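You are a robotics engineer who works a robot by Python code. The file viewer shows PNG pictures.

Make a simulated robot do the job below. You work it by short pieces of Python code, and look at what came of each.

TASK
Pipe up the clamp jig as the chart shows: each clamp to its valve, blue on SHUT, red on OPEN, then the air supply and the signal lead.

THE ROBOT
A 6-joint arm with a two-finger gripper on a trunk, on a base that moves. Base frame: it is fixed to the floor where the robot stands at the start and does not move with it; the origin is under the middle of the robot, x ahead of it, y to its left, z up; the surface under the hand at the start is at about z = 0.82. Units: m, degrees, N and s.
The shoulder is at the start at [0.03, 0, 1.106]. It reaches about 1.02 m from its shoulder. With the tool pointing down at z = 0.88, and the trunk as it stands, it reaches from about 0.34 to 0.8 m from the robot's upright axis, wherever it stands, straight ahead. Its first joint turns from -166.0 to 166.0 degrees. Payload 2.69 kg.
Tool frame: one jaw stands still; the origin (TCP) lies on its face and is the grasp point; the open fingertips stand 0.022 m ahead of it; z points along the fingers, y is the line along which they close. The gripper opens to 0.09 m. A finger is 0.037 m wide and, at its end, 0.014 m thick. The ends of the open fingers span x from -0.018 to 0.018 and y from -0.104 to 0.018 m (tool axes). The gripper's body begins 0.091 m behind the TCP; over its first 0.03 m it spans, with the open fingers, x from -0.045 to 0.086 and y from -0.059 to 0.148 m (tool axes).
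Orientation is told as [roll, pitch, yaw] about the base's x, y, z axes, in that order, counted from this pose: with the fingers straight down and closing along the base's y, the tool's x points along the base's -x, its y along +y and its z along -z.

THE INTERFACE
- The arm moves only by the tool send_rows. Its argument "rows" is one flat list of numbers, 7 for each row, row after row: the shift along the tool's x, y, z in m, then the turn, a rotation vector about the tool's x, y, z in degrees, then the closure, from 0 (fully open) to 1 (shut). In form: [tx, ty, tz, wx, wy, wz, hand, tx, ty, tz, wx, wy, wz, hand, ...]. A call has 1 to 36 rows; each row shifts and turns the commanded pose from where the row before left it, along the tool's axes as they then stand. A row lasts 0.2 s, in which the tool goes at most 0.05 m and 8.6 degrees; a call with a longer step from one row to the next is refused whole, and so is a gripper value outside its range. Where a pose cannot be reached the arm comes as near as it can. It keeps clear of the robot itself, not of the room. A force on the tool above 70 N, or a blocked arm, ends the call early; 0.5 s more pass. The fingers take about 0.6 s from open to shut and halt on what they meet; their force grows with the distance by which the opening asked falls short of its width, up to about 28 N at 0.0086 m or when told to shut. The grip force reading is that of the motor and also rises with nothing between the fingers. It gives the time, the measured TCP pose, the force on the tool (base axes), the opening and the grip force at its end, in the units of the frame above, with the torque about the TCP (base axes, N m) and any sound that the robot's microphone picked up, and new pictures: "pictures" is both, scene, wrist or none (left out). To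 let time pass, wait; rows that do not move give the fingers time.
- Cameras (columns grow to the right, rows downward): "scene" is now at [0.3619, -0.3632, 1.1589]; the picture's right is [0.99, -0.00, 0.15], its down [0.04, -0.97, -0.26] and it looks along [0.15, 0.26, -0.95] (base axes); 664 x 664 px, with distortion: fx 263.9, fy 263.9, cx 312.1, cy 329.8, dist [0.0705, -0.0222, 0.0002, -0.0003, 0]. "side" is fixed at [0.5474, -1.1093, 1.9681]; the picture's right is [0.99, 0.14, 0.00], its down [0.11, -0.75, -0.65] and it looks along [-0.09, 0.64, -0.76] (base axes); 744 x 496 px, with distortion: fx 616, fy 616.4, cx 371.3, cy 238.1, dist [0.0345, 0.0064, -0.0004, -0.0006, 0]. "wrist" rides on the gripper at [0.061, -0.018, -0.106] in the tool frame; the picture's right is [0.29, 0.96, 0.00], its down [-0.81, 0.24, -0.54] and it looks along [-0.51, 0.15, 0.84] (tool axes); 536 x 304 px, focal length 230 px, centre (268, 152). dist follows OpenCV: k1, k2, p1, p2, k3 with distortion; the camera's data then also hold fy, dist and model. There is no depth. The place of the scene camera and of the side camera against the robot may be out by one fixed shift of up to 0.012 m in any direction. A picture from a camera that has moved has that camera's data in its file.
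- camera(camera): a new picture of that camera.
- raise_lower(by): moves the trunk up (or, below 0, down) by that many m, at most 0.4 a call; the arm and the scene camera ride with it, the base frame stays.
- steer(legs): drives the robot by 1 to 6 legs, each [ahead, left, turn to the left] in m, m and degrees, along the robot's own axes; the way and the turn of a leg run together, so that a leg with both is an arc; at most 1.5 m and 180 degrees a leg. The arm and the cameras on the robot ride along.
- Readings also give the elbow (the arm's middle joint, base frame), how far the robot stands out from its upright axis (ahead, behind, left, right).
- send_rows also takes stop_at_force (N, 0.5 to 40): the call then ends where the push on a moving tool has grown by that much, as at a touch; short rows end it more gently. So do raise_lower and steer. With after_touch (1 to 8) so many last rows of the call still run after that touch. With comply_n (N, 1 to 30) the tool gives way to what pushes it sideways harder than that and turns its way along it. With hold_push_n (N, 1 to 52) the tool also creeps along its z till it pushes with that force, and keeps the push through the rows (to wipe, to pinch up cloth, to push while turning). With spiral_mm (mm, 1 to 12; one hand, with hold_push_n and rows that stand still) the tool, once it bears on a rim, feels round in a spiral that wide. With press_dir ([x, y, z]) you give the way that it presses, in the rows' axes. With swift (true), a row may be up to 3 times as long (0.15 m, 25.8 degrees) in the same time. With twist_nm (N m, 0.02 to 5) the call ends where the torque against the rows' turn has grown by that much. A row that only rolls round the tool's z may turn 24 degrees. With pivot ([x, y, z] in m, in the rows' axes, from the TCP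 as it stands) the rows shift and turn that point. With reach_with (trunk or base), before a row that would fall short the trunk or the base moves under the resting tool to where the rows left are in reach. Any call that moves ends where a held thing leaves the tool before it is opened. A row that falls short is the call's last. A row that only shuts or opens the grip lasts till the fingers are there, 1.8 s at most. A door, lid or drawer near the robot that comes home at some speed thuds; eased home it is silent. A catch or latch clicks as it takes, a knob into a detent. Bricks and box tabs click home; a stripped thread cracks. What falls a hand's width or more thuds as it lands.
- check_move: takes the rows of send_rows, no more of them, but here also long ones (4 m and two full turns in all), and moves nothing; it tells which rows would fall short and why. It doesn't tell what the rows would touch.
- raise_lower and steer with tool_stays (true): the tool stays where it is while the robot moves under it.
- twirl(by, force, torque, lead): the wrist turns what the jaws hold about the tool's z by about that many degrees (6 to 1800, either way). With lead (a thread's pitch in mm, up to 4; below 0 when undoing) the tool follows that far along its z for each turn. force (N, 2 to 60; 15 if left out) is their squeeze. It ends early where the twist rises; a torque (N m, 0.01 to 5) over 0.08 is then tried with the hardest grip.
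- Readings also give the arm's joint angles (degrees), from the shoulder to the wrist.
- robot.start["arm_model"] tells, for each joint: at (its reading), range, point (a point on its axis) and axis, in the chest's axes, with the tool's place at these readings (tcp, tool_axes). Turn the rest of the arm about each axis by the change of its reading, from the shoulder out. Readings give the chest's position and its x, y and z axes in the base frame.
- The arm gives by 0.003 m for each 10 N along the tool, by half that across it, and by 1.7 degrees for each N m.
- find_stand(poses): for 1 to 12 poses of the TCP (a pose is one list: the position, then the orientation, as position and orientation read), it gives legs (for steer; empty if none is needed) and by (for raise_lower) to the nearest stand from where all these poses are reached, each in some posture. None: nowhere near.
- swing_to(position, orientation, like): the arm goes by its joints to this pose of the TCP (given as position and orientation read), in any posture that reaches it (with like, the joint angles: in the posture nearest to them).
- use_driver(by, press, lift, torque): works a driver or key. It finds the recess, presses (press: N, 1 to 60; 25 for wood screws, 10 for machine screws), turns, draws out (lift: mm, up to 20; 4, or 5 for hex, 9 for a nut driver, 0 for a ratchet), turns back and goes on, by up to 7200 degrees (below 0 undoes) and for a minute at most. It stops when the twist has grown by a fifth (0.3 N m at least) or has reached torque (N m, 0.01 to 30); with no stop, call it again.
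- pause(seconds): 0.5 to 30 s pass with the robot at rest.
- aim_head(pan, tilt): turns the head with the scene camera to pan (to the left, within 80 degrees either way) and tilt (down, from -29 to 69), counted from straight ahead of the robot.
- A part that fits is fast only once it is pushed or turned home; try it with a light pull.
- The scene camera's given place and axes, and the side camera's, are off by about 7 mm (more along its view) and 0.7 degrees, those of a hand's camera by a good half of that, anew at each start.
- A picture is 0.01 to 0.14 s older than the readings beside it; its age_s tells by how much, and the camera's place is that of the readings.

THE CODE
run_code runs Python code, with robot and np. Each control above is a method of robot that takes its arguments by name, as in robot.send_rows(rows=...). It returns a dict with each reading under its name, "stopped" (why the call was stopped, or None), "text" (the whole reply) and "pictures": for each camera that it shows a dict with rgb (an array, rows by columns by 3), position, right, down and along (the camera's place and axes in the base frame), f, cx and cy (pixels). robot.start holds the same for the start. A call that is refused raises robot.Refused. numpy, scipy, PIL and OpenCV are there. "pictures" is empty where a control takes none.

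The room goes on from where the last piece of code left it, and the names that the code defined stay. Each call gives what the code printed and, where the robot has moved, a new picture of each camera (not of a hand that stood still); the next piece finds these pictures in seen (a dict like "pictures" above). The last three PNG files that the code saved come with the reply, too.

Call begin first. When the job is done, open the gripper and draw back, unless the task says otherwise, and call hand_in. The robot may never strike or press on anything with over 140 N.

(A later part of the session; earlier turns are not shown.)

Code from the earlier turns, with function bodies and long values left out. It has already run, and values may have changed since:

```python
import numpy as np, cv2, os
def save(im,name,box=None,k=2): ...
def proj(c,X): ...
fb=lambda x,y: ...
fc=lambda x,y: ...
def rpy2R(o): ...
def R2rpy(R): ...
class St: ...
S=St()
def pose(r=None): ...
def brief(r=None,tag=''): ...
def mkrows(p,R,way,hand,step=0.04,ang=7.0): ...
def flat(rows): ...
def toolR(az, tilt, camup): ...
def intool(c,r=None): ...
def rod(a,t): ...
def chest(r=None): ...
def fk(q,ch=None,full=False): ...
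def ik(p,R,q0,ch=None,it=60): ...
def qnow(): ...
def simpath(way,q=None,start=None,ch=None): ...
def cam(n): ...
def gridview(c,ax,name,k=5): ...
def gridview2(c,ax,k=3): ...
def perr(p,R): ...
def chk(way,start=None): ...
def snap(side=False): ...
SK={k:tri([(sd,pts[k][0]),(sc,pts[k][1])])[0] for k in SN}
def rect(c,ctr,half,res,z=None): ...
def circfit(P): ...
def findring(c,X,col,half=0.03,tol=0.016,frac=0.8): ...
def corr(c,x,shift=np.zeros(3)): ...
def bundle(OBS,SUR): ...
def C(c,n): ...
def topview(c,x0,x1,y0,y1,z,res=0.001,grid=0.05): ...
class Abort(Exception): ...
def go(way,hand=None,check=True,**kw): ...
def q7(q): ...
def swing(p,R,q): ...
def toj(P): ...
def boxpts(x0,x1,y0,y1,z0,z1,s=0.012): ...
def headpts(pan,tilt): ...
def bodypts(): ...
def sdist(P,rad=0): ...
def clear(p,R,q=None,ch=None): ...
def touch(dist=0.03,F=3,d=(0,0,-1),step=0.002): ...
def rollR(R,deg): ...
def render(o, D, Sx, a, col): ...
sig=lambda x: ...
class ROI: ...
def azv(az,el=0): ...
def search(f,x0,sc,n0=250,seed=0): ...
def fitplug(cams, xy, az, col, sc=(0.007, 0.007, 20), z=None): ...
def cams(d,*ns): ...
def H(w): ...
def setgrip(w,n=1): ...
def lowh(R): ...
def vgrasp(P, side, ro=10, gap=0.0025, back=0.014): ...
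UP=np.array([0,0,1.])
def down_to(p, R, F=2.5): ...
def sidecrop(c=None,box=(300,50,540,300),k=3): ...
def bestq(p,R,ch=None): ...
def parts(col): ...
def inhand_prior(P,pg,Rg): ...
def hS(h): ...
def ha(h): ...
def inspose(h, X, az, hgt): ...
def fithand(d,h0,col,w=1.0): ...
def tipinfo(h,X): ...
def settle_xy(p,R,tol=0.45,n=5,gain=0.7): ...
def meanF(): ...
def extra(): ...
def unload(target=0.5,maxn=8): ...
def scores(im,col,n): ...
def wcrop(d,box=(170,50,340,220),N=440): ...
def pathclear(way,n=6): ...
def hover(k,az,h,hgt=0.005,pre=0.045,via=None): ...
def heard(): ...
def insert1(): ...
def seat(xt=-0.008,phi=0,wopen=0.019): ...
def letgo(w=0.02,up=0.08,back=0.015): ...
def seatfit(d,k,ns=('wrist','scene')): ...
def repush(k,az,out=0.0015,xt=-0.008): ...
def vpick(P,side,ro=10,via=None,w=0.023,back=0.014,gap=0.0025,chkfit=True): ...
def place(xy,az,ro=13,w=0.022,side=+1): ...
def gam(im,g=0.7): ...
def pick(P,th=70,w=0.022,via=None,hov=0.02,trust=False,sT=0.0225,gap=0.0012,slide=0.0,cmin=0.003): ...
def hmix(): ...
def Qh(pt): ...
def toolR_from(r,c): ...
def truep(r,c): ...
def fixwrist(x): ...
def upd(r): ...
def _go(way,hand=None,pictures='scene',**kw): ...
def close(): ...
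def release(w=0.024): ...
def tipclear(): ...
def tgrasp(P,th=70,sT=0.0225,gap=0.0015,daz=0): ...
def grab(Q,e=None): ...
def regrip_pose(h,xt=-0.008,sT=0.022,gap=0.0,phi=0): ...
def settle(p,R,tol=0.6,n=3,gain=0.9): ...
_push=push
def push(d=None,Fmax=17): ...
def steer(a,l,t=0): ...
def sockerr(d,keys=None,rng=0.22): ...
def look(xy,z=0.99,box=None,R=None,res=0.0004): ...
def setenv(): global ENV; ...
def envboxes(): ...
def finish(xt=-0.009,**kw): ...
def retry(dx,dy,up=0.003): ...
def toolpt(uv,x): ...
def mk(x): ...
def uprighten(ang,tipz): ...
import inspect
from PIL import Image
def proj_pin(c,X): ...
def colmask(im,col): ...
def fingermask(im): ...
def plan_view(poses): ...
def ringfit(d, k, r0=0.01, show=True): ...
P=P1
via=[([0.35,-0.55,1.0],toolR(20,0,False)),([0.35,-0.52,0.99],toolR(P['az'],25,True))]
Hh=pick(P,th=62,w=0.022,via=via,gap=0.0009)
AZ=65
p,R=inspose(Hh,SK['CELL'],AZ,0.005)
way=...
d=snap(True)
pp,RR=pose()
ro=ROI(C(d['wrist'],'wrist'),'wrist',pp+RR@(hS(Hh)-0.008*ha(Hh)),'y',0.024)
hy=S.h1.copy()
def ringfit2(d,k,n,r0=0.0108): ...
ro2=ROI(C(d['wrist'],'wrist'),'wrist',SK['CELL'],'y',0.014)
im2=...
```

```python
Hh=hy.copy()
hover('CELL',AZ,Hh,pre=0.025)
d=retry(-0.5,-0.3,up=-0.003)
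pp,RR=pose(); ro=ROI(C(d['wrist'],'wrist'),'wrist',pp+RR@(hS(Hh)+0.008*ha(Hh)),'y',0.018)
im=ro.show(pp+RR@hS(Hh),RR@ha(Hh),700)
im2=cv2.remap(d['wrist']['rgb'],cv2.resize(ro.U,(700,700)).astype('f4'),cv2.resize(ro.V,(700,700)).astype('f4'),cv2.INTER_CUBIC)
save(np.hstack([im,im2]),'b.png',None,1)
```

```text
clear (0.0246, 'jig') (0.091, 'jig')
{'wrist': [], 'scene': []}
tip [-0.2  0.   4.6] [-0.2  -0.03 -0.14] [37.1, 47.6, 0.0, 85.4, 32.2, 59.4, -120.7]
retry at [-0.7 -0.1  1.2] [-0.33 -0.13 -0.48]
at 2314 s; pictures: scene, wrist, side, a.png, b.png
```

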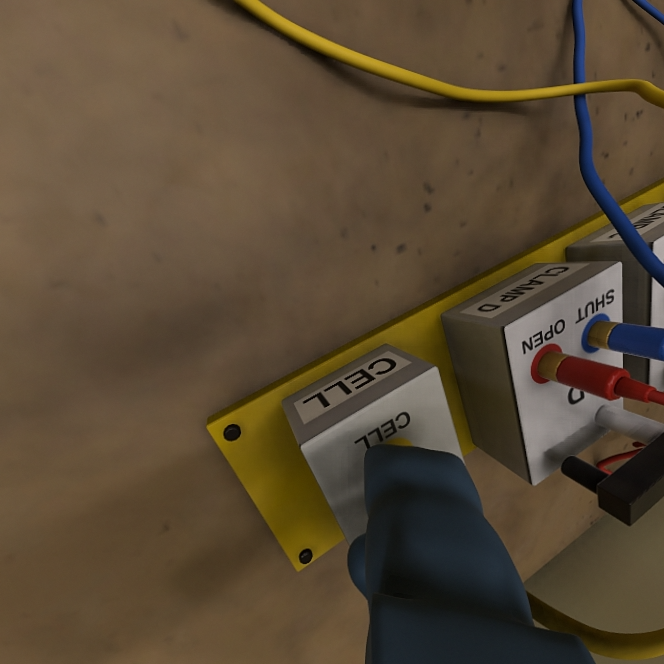

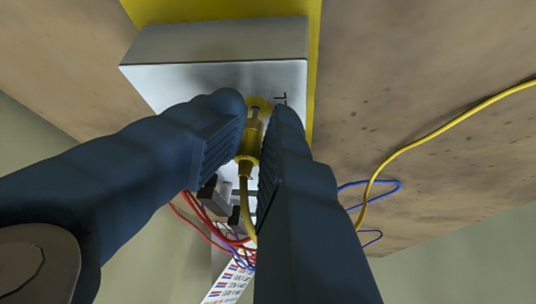

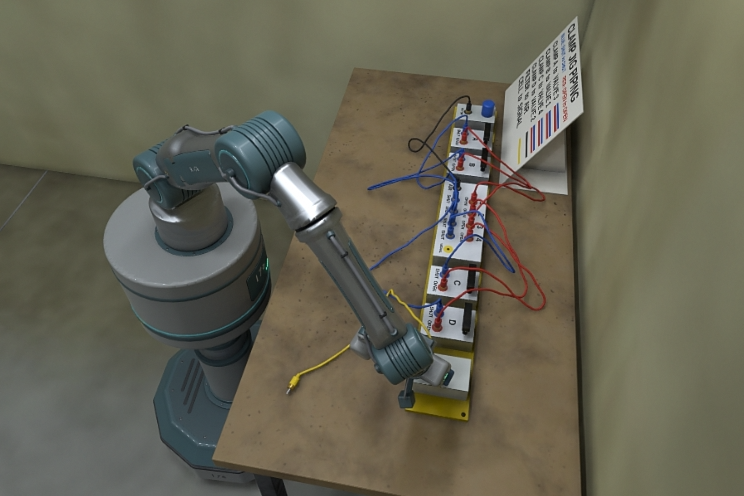

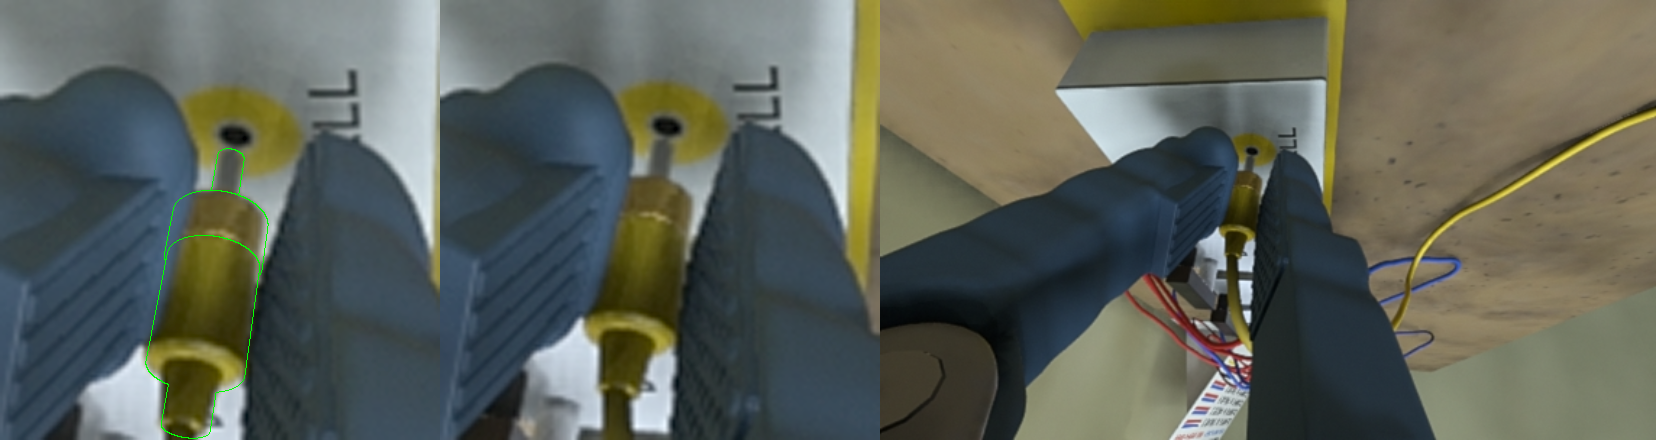

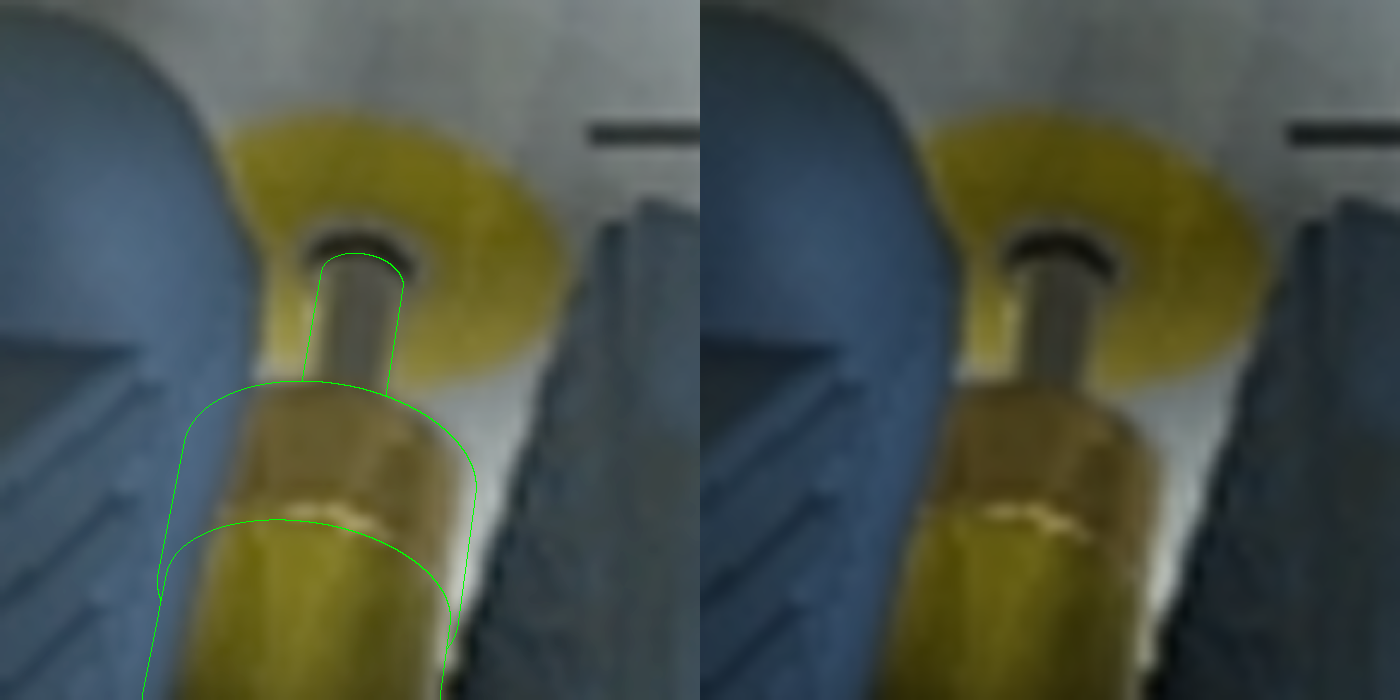

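```python
ok=insert1(); print(ok); brief()
d=snap(); save(wcrop(d,(195,70,315,190)),'a.png',None,1.6)
```

```text
in [-0.4  0.  -7.8] [-3.46  0.29  8.8 ] tipclear 1.7 0.6/-0.3 -1.2/-0.6 -2.3/1.6 -3.0/2.8 -4.8/3.2 -5.8/3.1 -6.4/4.8 -7.1/7.4 -7.8/8.8
True
 t 2319.8 p [0.56077, -0.51373, 0.8996] o [2.506, -28.496, 63.917] F [-3.8, 0.8, 8.0] w 0.0129 g 27.1 q [37.1, 49.0, 0.0, 85.1, 32.7, 58.7, -121.5] 
   >> mean force: [-3.46, 0.29, 8.8] | joints allow a turn about the tool's z of: [290.0, -50.0]
at 2320 s; pictures: scene, wrist, side, a.png
```

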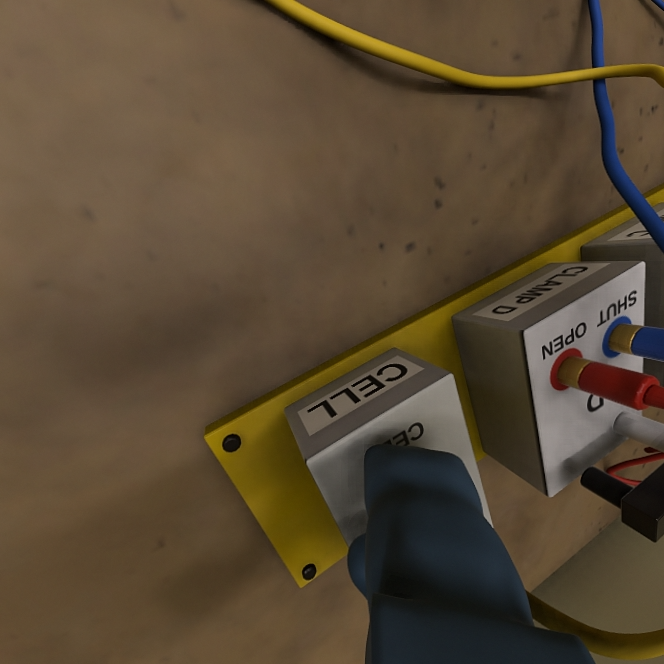

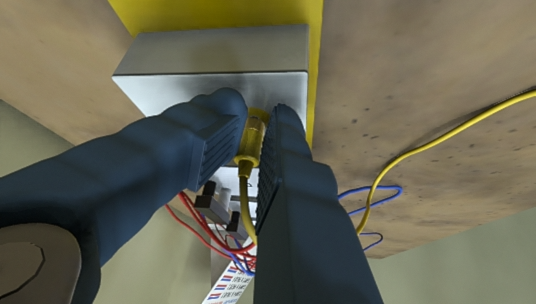

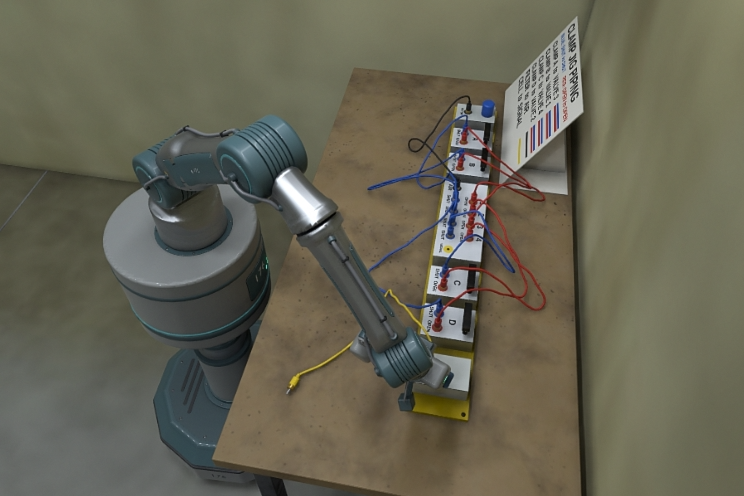

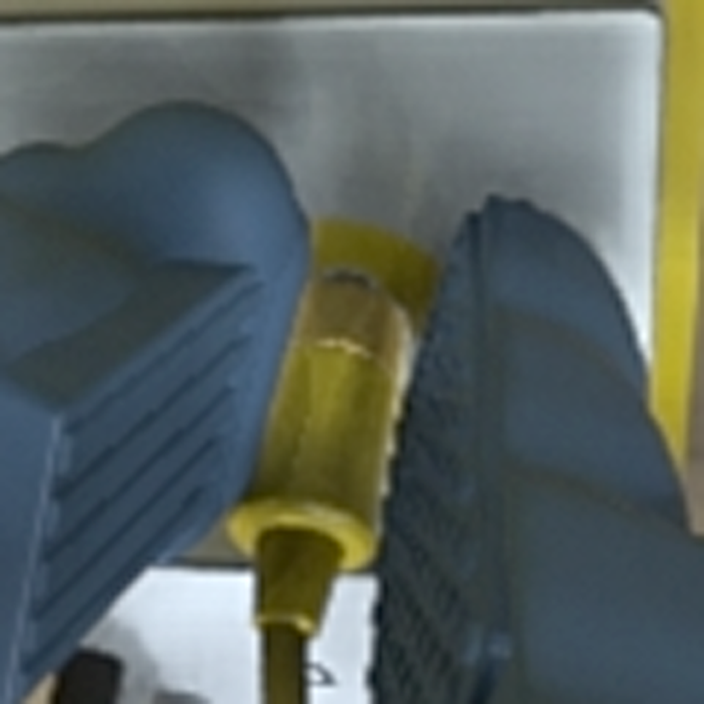

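```python
ok=seat(xt=-0.009); print(ok); brief()
```

```text
regrip [-0.6  0.3 -8.4] [-0.41  0.92 -0.04] 0.0136 27.7
['heard: snap'] [ -0.4   0.2 -12.9]
push [ -0.2   0.1 -13.6] [-2.06  1.24 17.48] tipclear 4.0 -8.5/2.9 -8.5/7.5 -9.4/10.8 -12.9/8.4 -13.5/10.2 -13.5/12.8 -13.6/17.5
eased [-0.17 -1.11  2.99] [ -0.3   0.1 -13.6] []
True
 t 2336.0 p [0.56305, -0.50679, 0.89795] o [0.118, 0.032, 64.822] F [0.1, -2.3, 3.1] w 0.0132 g 27.6 q [26.1, 43.9, 0.0, 90.2, 0.0, 45.8, -90.2] 
   >> mean force: [0.72, -1.72, 2.64] | joints allow a turn about the tool's z of: [260.0, -80.0]
at 2336 s; pictures: scene, wrist, side, a.png
```

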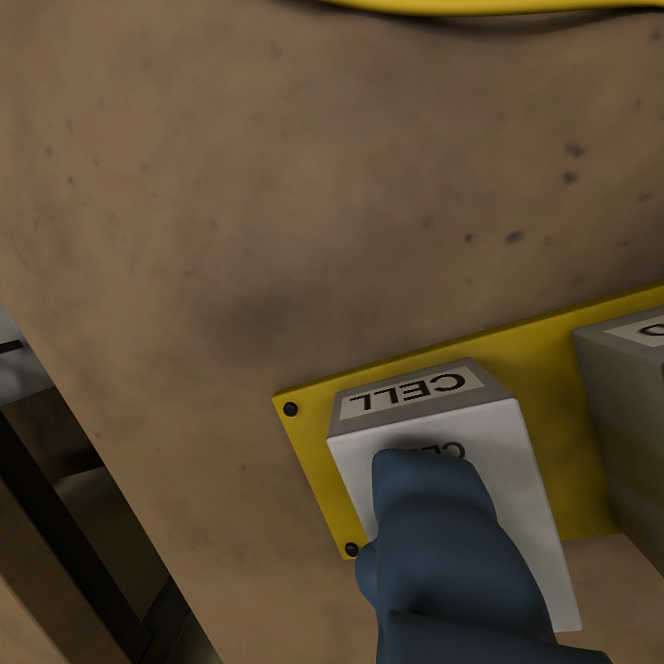

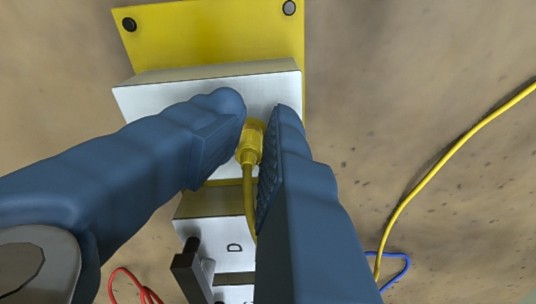

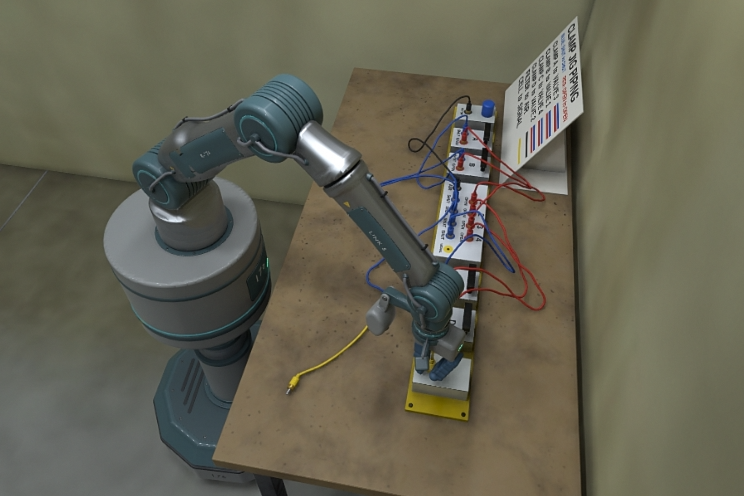

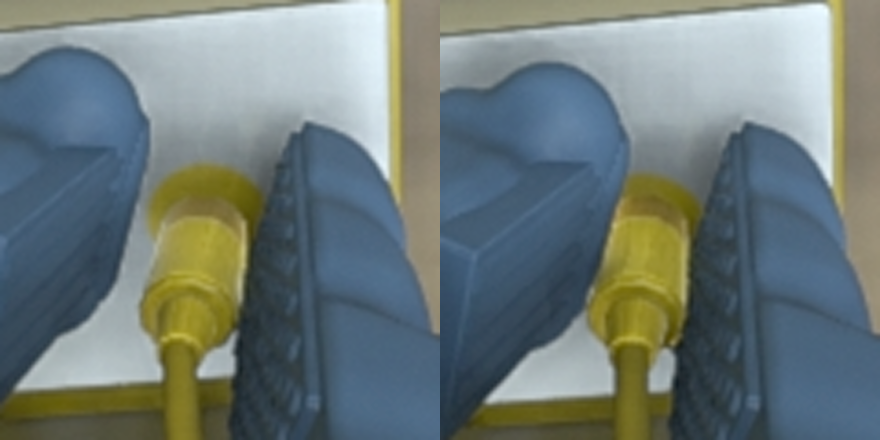

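```python
letgo(); setenv()
go([(S.cmd[0]+0.05*UP+np.array([-0.02,-0.03,0]),S.cmd[1])])
d=look((0.33,-0.50),1.0,box=(0.18,0.62,-0.66,-0.2),res=0.0005)
brief()
```

```text
['Bo', 'o1', 's1', 'Bs', 'o2', 'Do', 'Ao', 'o3', 'o4', 'Co', 'Ds', 's2', 's3', 'As', 's4', 'Cs', 'FIL', 'AIR', 'CELL'] [0.2, -0.9, 0.8] []
 t 2345.1 p [0.36114, -0.59007, 1.0001] o [-0.015, -0.113, -0.126] F [-0.5, 0.9, 0.5] w 0.02 g 0.0 q [45.4, 21.8, 0.0, 111.6, 0.2, 46.4, -44.8] 
   >> mean force: [0.14, -0.04, 0.17] | joints allow a turn about the tool's z of: [210.0, -120.0]
at 2345 s; pictures: scene, wrist, side, c.png
```

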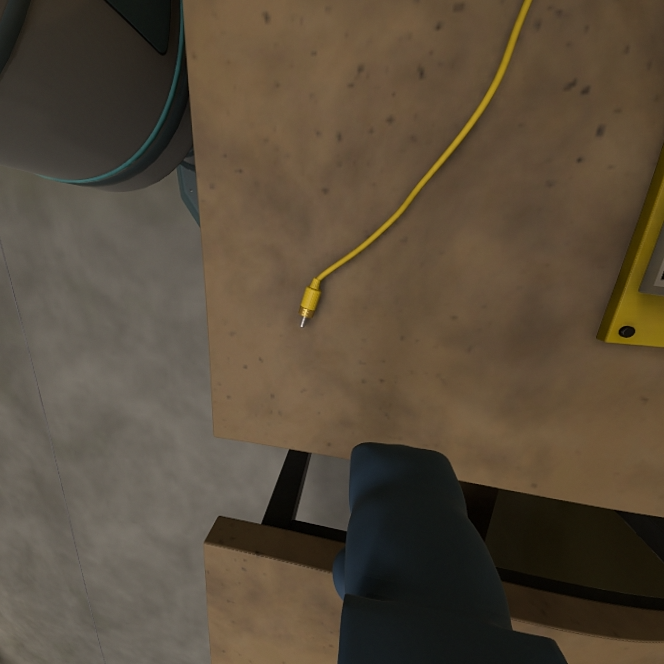

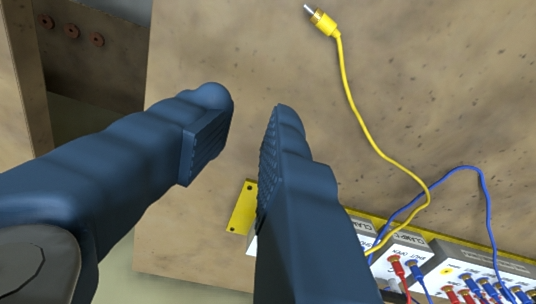

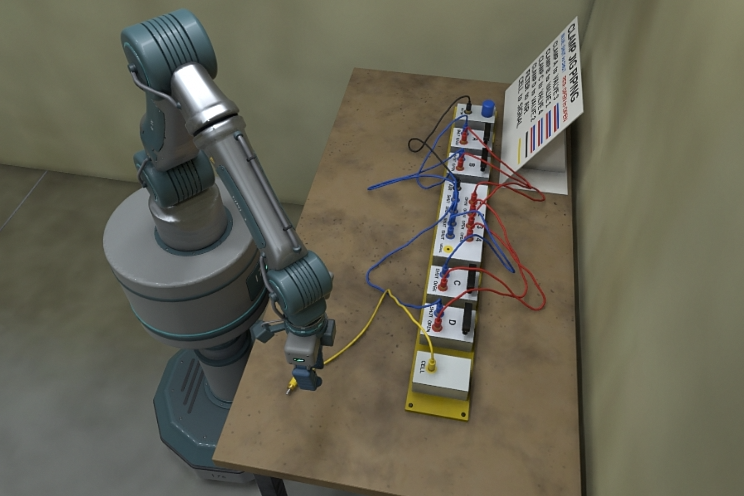

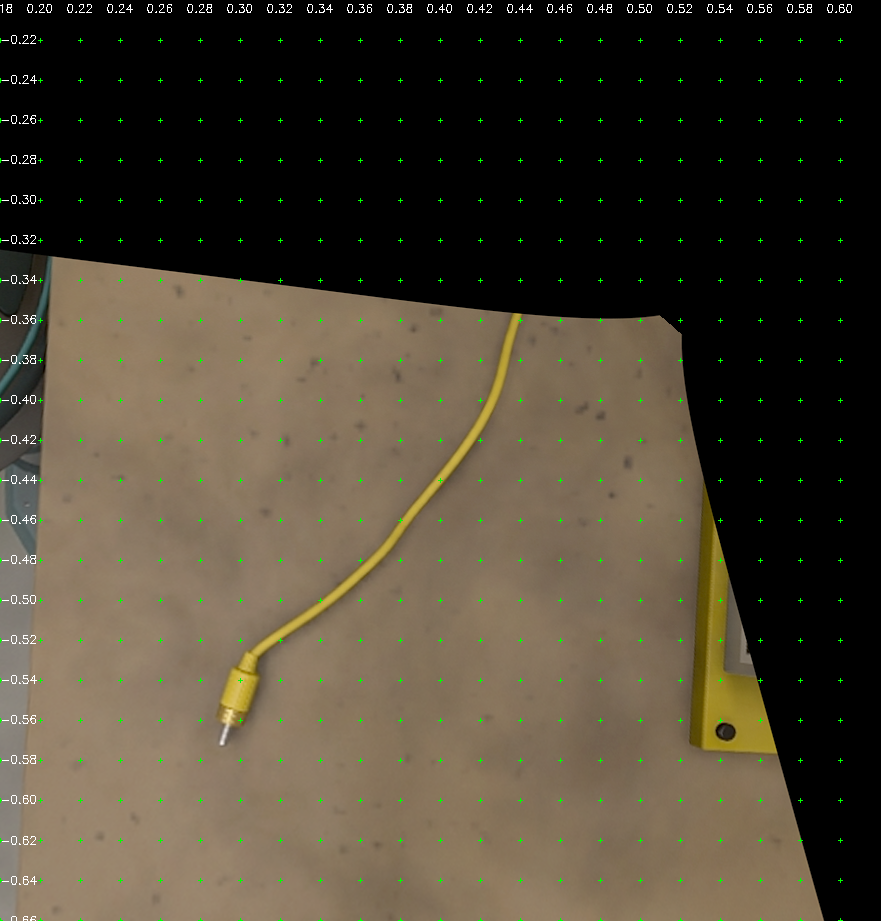

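```python
d=look((0.305,-0.545),0.90,box=(0.24,0.36,-0.60,-0.48),res=0.00015)
P=fitplug(cams(d,'scene','wrist'),(0.298,-0.547),-108,'y',(0.003,0.003,8))
print({k:v for k,v in P.items() if k!='img'})
Image.fromarray(P['img']).save('b.png')
assert min(P['q'])>0.6
via=[([0.33,-0.56,1.0],toolR(20,0,False)),([0.32,-0.53,0.99],toolR(P['az'],25,True))]
p,R=tgrasp(P,62,0.0225,0.0012); print(simpath(via+[(p+0.08*UP,R),(p,R)]))
Hh=pick(P,th=62,w=0.022,via=via)
print(Hh); brief()
```

```text
{'S': array([ 0.2947, -0.5595,  0.8279]), 'a': array([-0.3243, -0.946 ,  0.    ]), 'az': np.float64(-108.92236045351164), 'mid': array([ 0.2993, -0.5463]), 'col': 'y', 'q': [0.87, 0.79]}
{'margin': np.float64(11.0), 'err': np.float64(0.0), 'jump': np.float64(8.0), 'qs': [array([ 46.,  17., 119.,   0.,  44., -65.]), array([ 30.,  15., 130., -42.,  38., -66.]), array([ 16.,  38., 136., -83.,  63.,  -7.]), array([ 16.,  51., 132., -88.,  62.,   3.])]}
pick [ 0.2937 -0.5375  0.8434] clear (0.0236, 'table')
refit [-0.4  0.5  0. ] -0.4 [0.74]
down: dz 0.4 xy err [ 0.5 -0.1] F [-0.3, 0.2, 1.1] True
width 0.013 28.0 prior [-0.0044 -0.0069  0.0256 62.0649  0.    ] fit [-0.005  -0.0063  0.0255 61.8061 -0.6459] 0.55
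[-0.0047 -0.0063  0.0256 61.9355 -0.6459]
 t 2362.7 p [0.29362, -0.53707, 0.86359] o [0.05, 62.065, 70.705] F [-1.0, -0.2, 0.6] w 0.013 g 28.0 q [15.6, 47.4, 0.0, 133.3, -86.0, 62.0, 0.9] 
   >> mean force: [-0.17, 0.04, -0.2] | joints allow a turn about the tool's z of: [170.0, -170.0]
at 2363 s; pictures: scene, wrist, side, c.png, b.png, a.png
```

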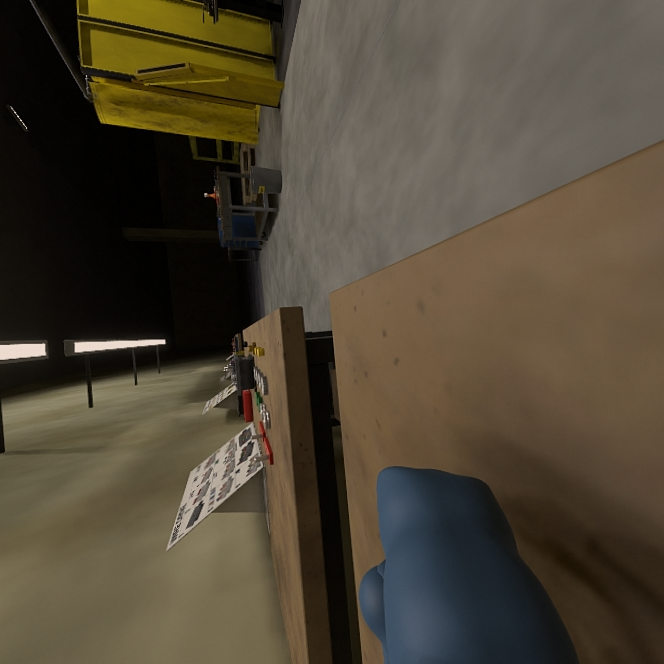

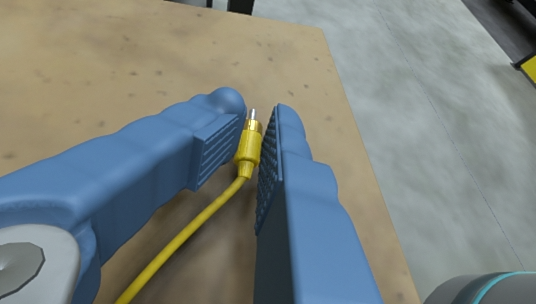

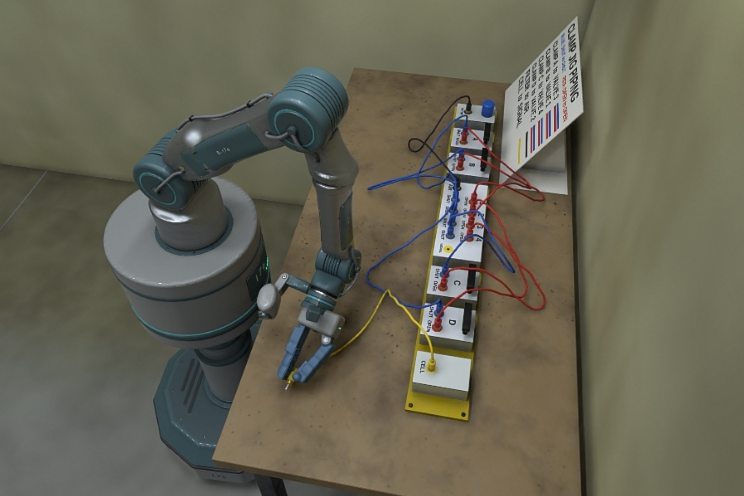

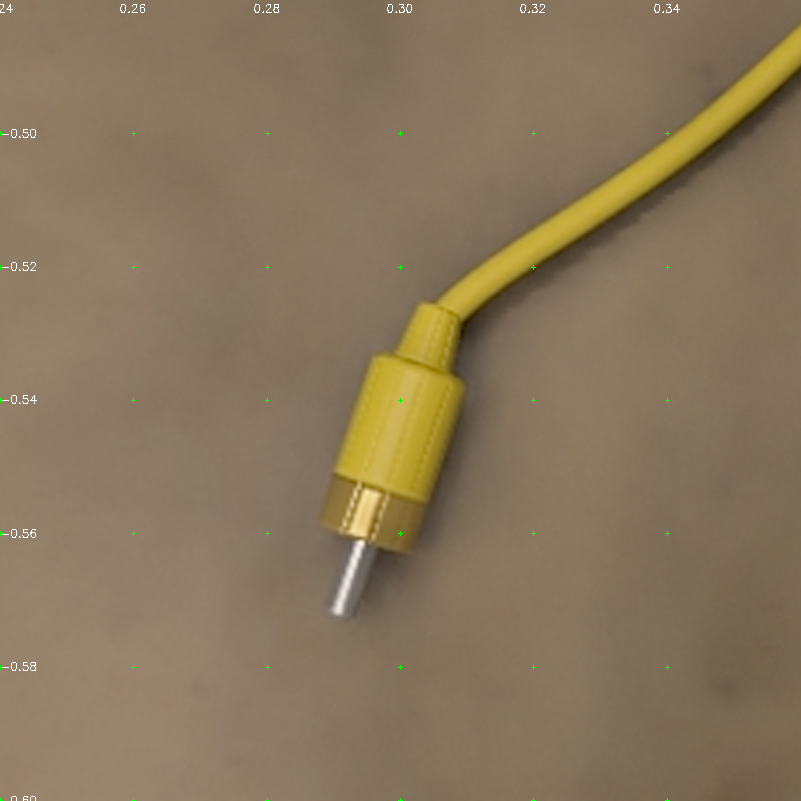

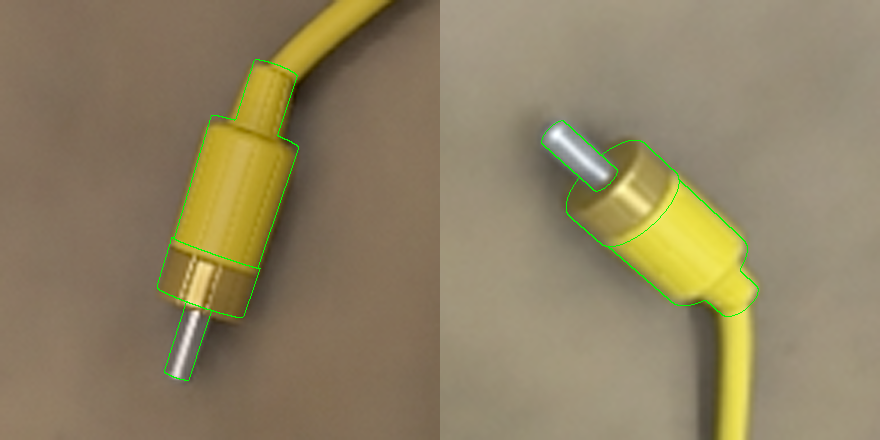

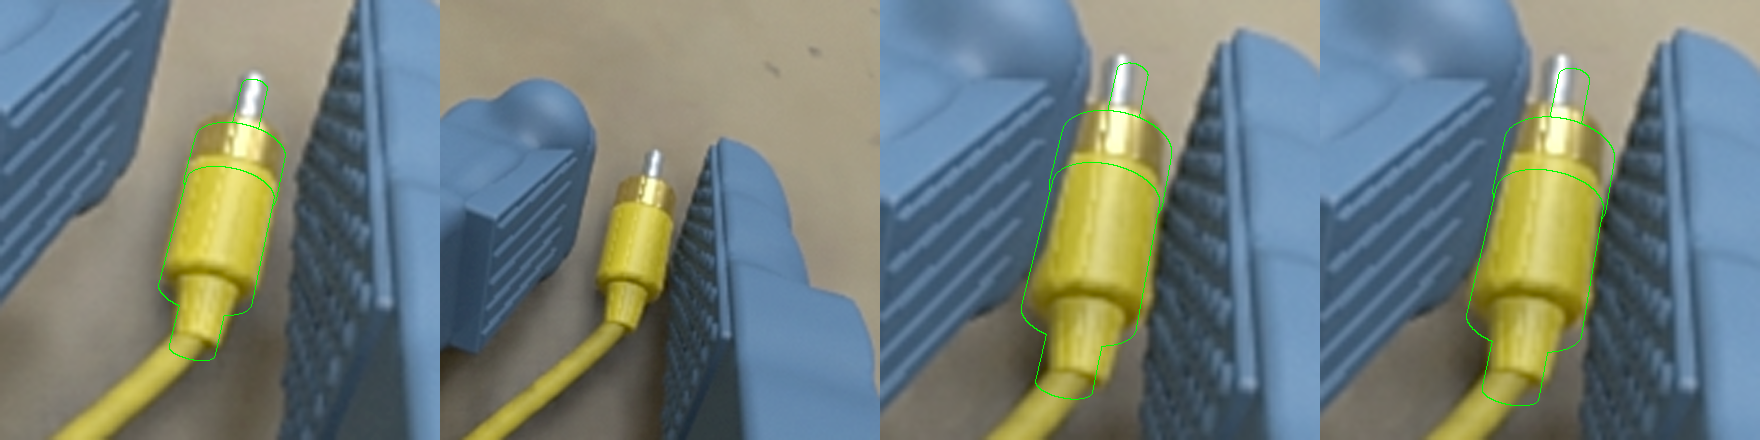

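```python
way=[(S.cmd[0]+0.06*UP,S.cmd[1]),([0.33,-0.50,0.98],toolR(P['az'],25,True)),([0.37,-0.38,1.02],toolR(30,0,False)),([0.45,-0.25,1.03],toolR(-15,15,False))]
print(simpath(way),pathclear(way))
go(way,step=0.015,ang=5)
brief(); d=snap(True)
save(d['side']['rgb'],'a.png',(330,170,560,430),4)
```

```text
{'margin': np.float64(10.9), 'err': np.float64(0.0), 'jump': np.float64(8.1), 'qs': [array([ 16.,  38., 136., -83.,  63.,  -7.]), array([ 26.,  15., 131., -42.,  38., -61.]), array([ 22.,   8., 129.,   0.,  43., -51.]), array([ -1.,   7., 129.,  -8.,  29.,  23.])]} (0.0242, 'table')
 t 2370.3 p [0.45105, -0.2504, 1.02834] o [-0.071, -15.038, -15.158] F [-0.1, 0.2, -0.2] w 0.013 g 28.1 q [-1.0, 7.2, 0.0, 129.3, -9.0, 29.3, 24.2] 
   >> joints allow a turn about the tool's z of: [150.0, -190.0]
at 2371 s; pictures: scene, wrist, side, a.png
```

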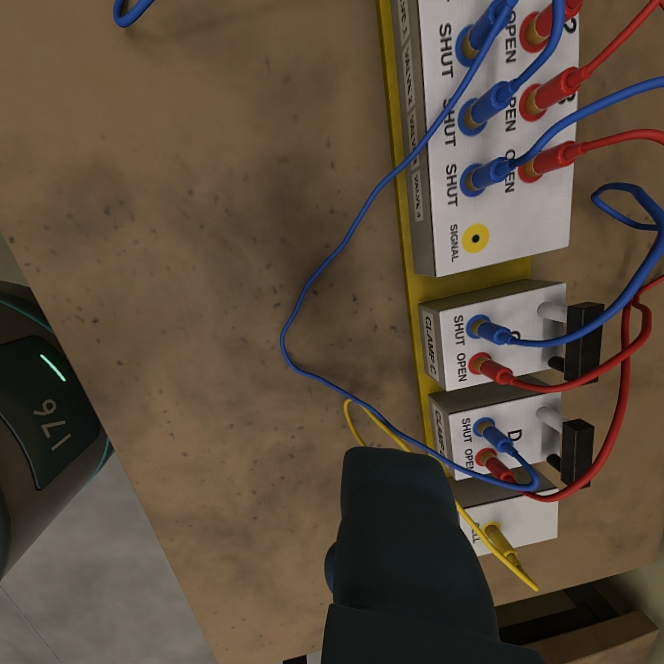

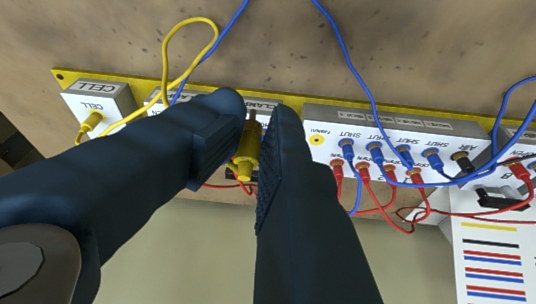

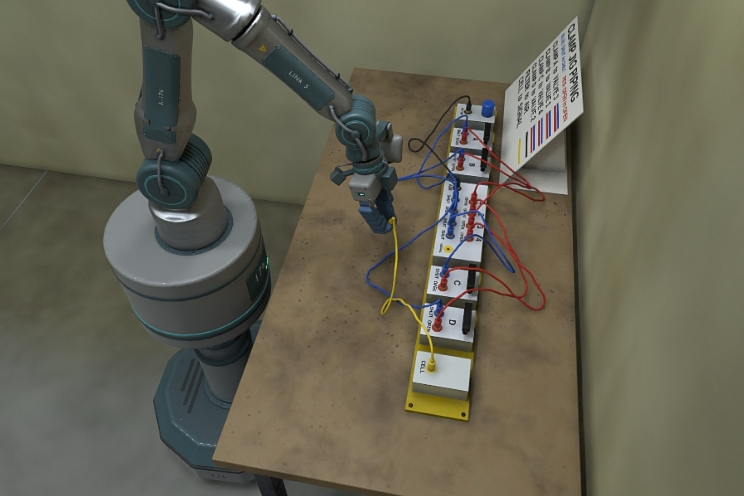

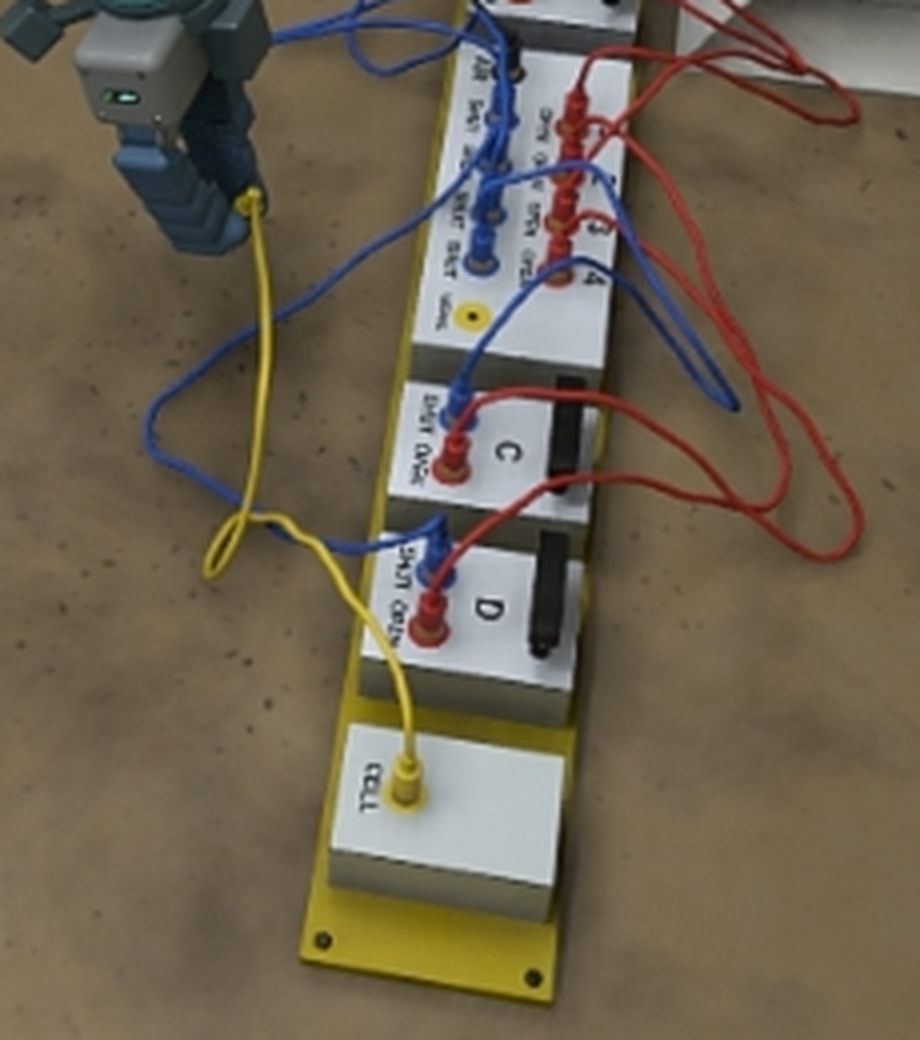

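```python
hy=S.h1.copy(); hy[:3]+=0.0014*ha(hy); hy[1]=-0.0072; hy[4]=-4.5
Hh=hy.copy(); AZ=-20
upd(robot.aim_head(pan=70,tilt=20))
p,R=inspose(Hh,SK['SIG'],AZ,0.005)
way=[(p+0.09*UP-np.array([0.03,0,0]),R),(p+0.04*UP,R)]
print(simpath(way+[(p,R)]),pathclear(way),clear(p-0.012*UP,R))
go(way[:1],step=0.012,ang=4); go(way[1:],step=0.008,stop_at_force=4)
brief(); d=snap(True); print(ringfit(d,'SIG'),ringfit2(d,'SIG','wrist'))
pp,RR=pose(); ro=ROI(C(d['wrist'],'wrist'),'wrist',pp+RR@(hS(Hh)-0.008*ha(Hh)),'y',0.024)
im2=cv2.remap(d['wrist']['rgb'],cv2.resize(ro.U,(800,800)).astype('f4'),cv2.resize(ro.V,(800,800)).astype('f4'),cv2.INTER_CUBIC)
save(np.hstack([ro.show(pp+RR@hS(Hh),RR@ha(Hh),800),im2]),'b.png',None,1)
save(d['side']['rgb'],'a.png',(330,170,560,430),4)
```

```text
{'margin': np.float64(18.7), 'err': np.float64(0.0), 'jump': np.float64(9.3), 'qs': [array([-11.,  19., 122., -41.,  17.,  70.]), array([-10.,  27., 119., -54.,  13.,  82.]), array([-10.,  32., 119., -77.,  11., 106.])]} (0.0145, 'plugs4') (0.0755, 'plugs4')
 t 2377.9 p [0.57942, -0.17982, 0.95077] o [4.745, -27.976, -22.471] F [-0.9, 0.3, -0.1] w 0.013 g 28.2 q [-10.5, 26.9, 0.0, 119.0, -55.5, 13.3, 84.7] 
   >> joints allow a turn about the tool's z of: [90.0, -260.0]
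(array([ 0.54,  0.15, 10.83]), np.float64(91.8)) (array([ 0.52,  0.17, 10.81]), np.float64(55.9))
at 2378 s; pictures: scene, wrist, side, b.png, a.png
```

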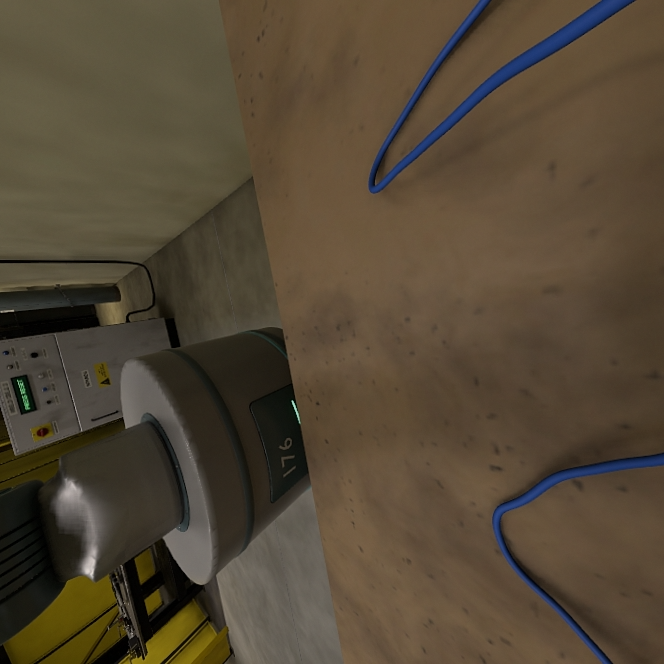

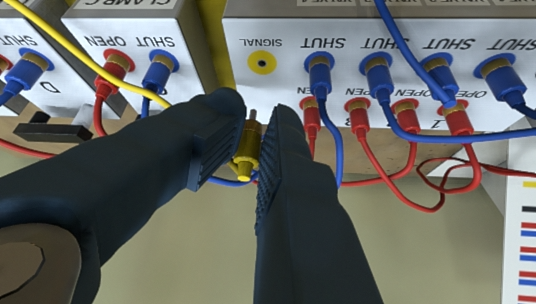

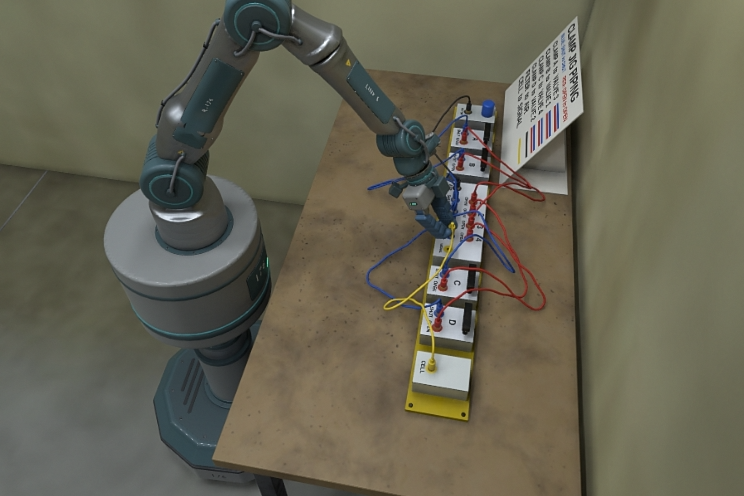

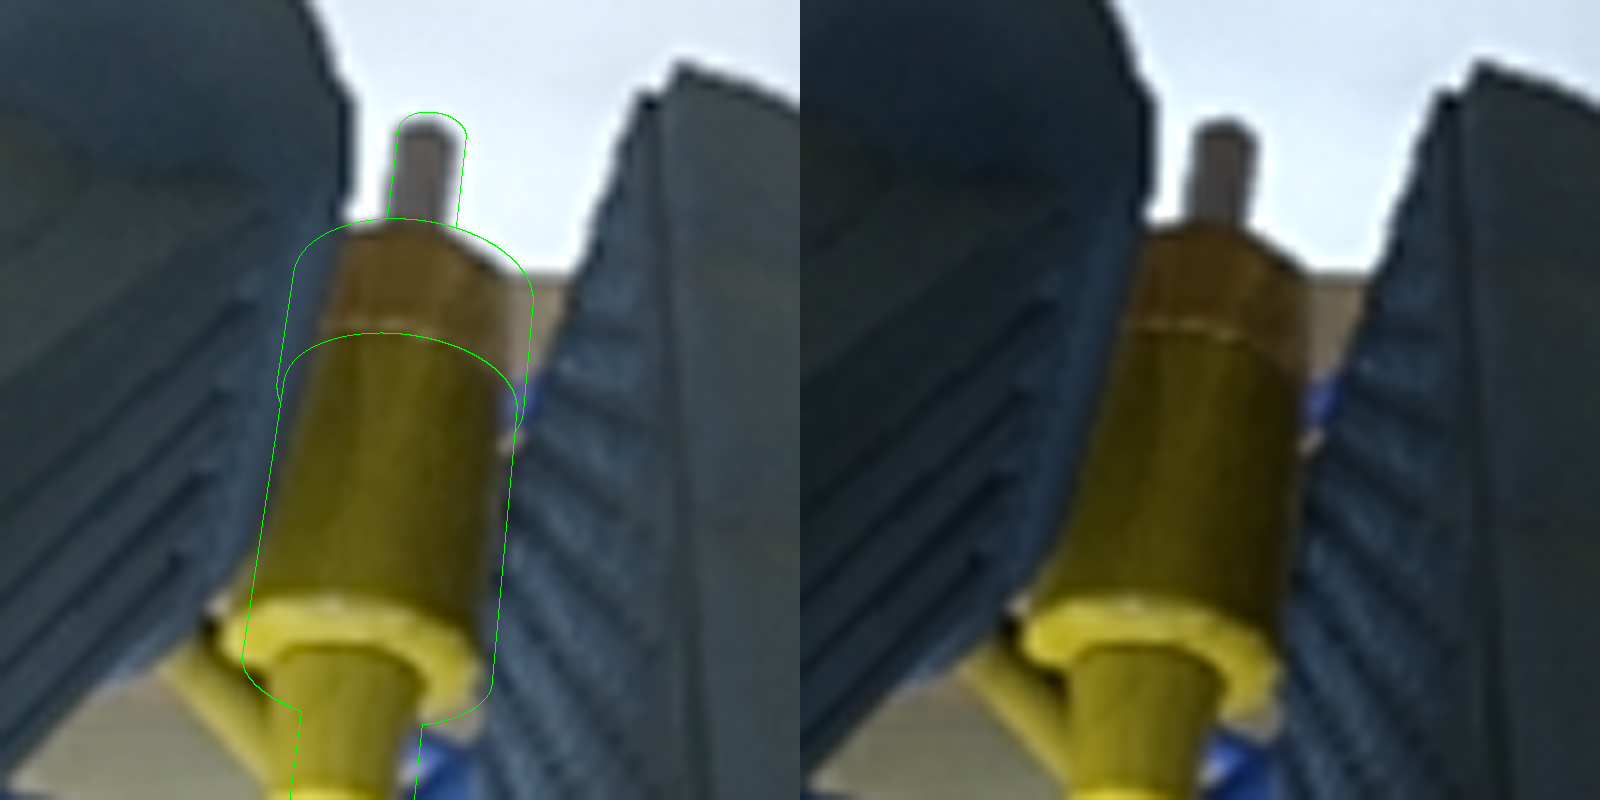

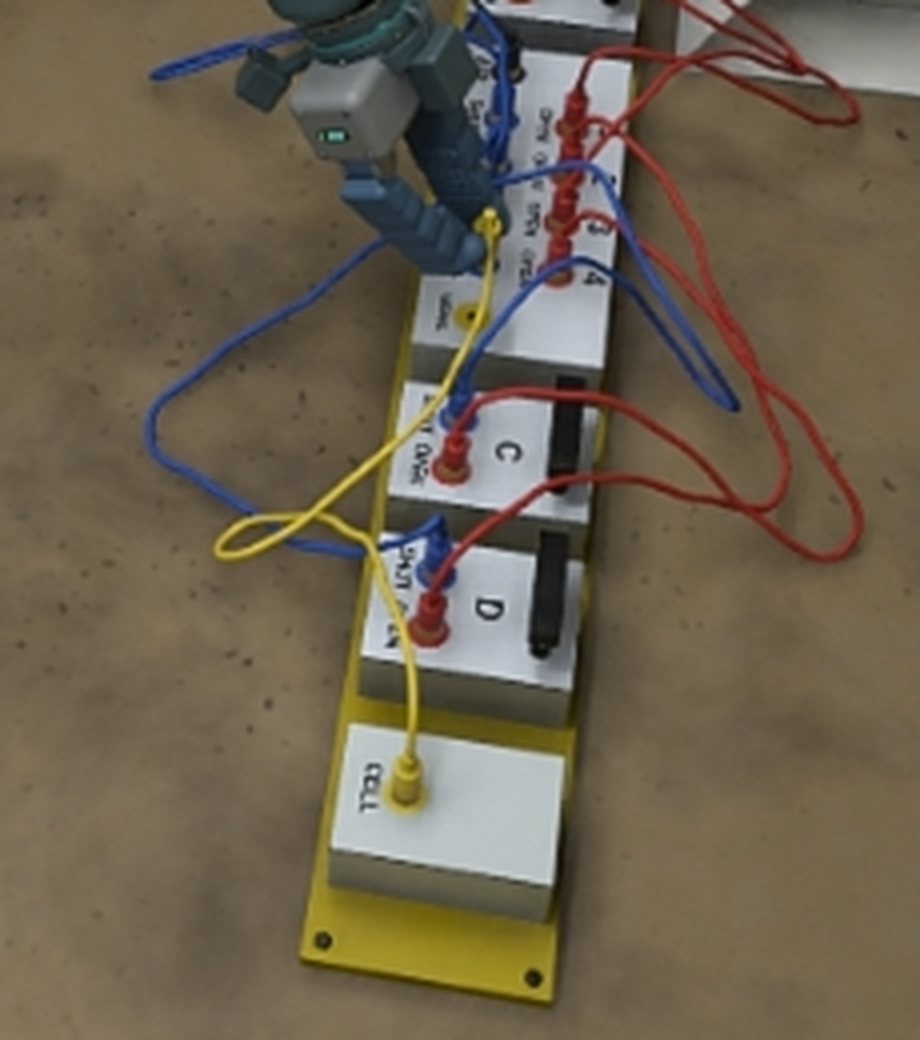

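```python
go([(S.cmd[0]+0.04*UP,S.cmd[1])],step=0.008)
r=upd(robot.steer(legs=[[-0.09,0.0,0.0]],tool_stays=True)); S.cmd=pose(); print(r['robot x, y, heading'],r['stopped']); brief()
Hh[1]=-0.0076; Hh[4]=-3.2; Hh[:3]-=0.0003*ha(Hh)
p,R=inspose(Hh,SK['SIG'],AZ,0.005)
print(simpath([(p+0.035*UP,R),(p,R),(p-0.012*UP,R)]))
go([(p+0.035*UP,R)],step=0.008,stop_at_force=4)
brief(); d=snap(True); print(ringfit(d,'SIG'),ringfit2(d,'SIG','wrist'))
pp,RR=pose(); ro=ROI(C(d['wrist'],'wrist'),'wrist',pp+RR@(hS(Hh)-0.008*ha(Hh)),'y',0.024)
save(ro.show(pp+RR@hS(Hh),RR@ha(Hh),800),'b.png',None,1)
```

```text
[-0.1033, -0.2488, 0.5] None
 t 2382.5 p [0.57905, -0.18103, 0.99112] o [4.785, -28.009, -22.551] F [0.4, 0.8, -0.3] w 0.013 g 28.0 q [-8.8, 31.9, 0.0, 101.1, -27.5, 22.5, 54.0] 
{'margin': np.float64(44.8), 'err': np.float64(0.0), 'jump': np.float64(4.3), 'qs': [array([ -9.,  36., 102., -35.,  19.,  61.]), array([ -9.,  40., 102., -43.,  16.,  70.]), array([ -9.,  41., 102., -46.,  15.,  73.])]}
 t 2384.7 p [0.57724, -0.17721, 0.94743] o [3.56, -27.992, -21.463] F [0.3, -0.2, -0.4] w 0.013 g 28.0 q [-9.5, 35.9, 0.0, 102.2, -35.9, 19.1, 62.4] 
   >> joints allow a turn about the tool's z of: [110.0, -230.0]
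(array([ 0.55,  0.1 , 10.8 ]), np.float64(86.3)) (array([ 0.54,  0.1 , 10.79]), np.float64(55.6))
at 2385 s; pictures: scene, wrist, side, b.png
```

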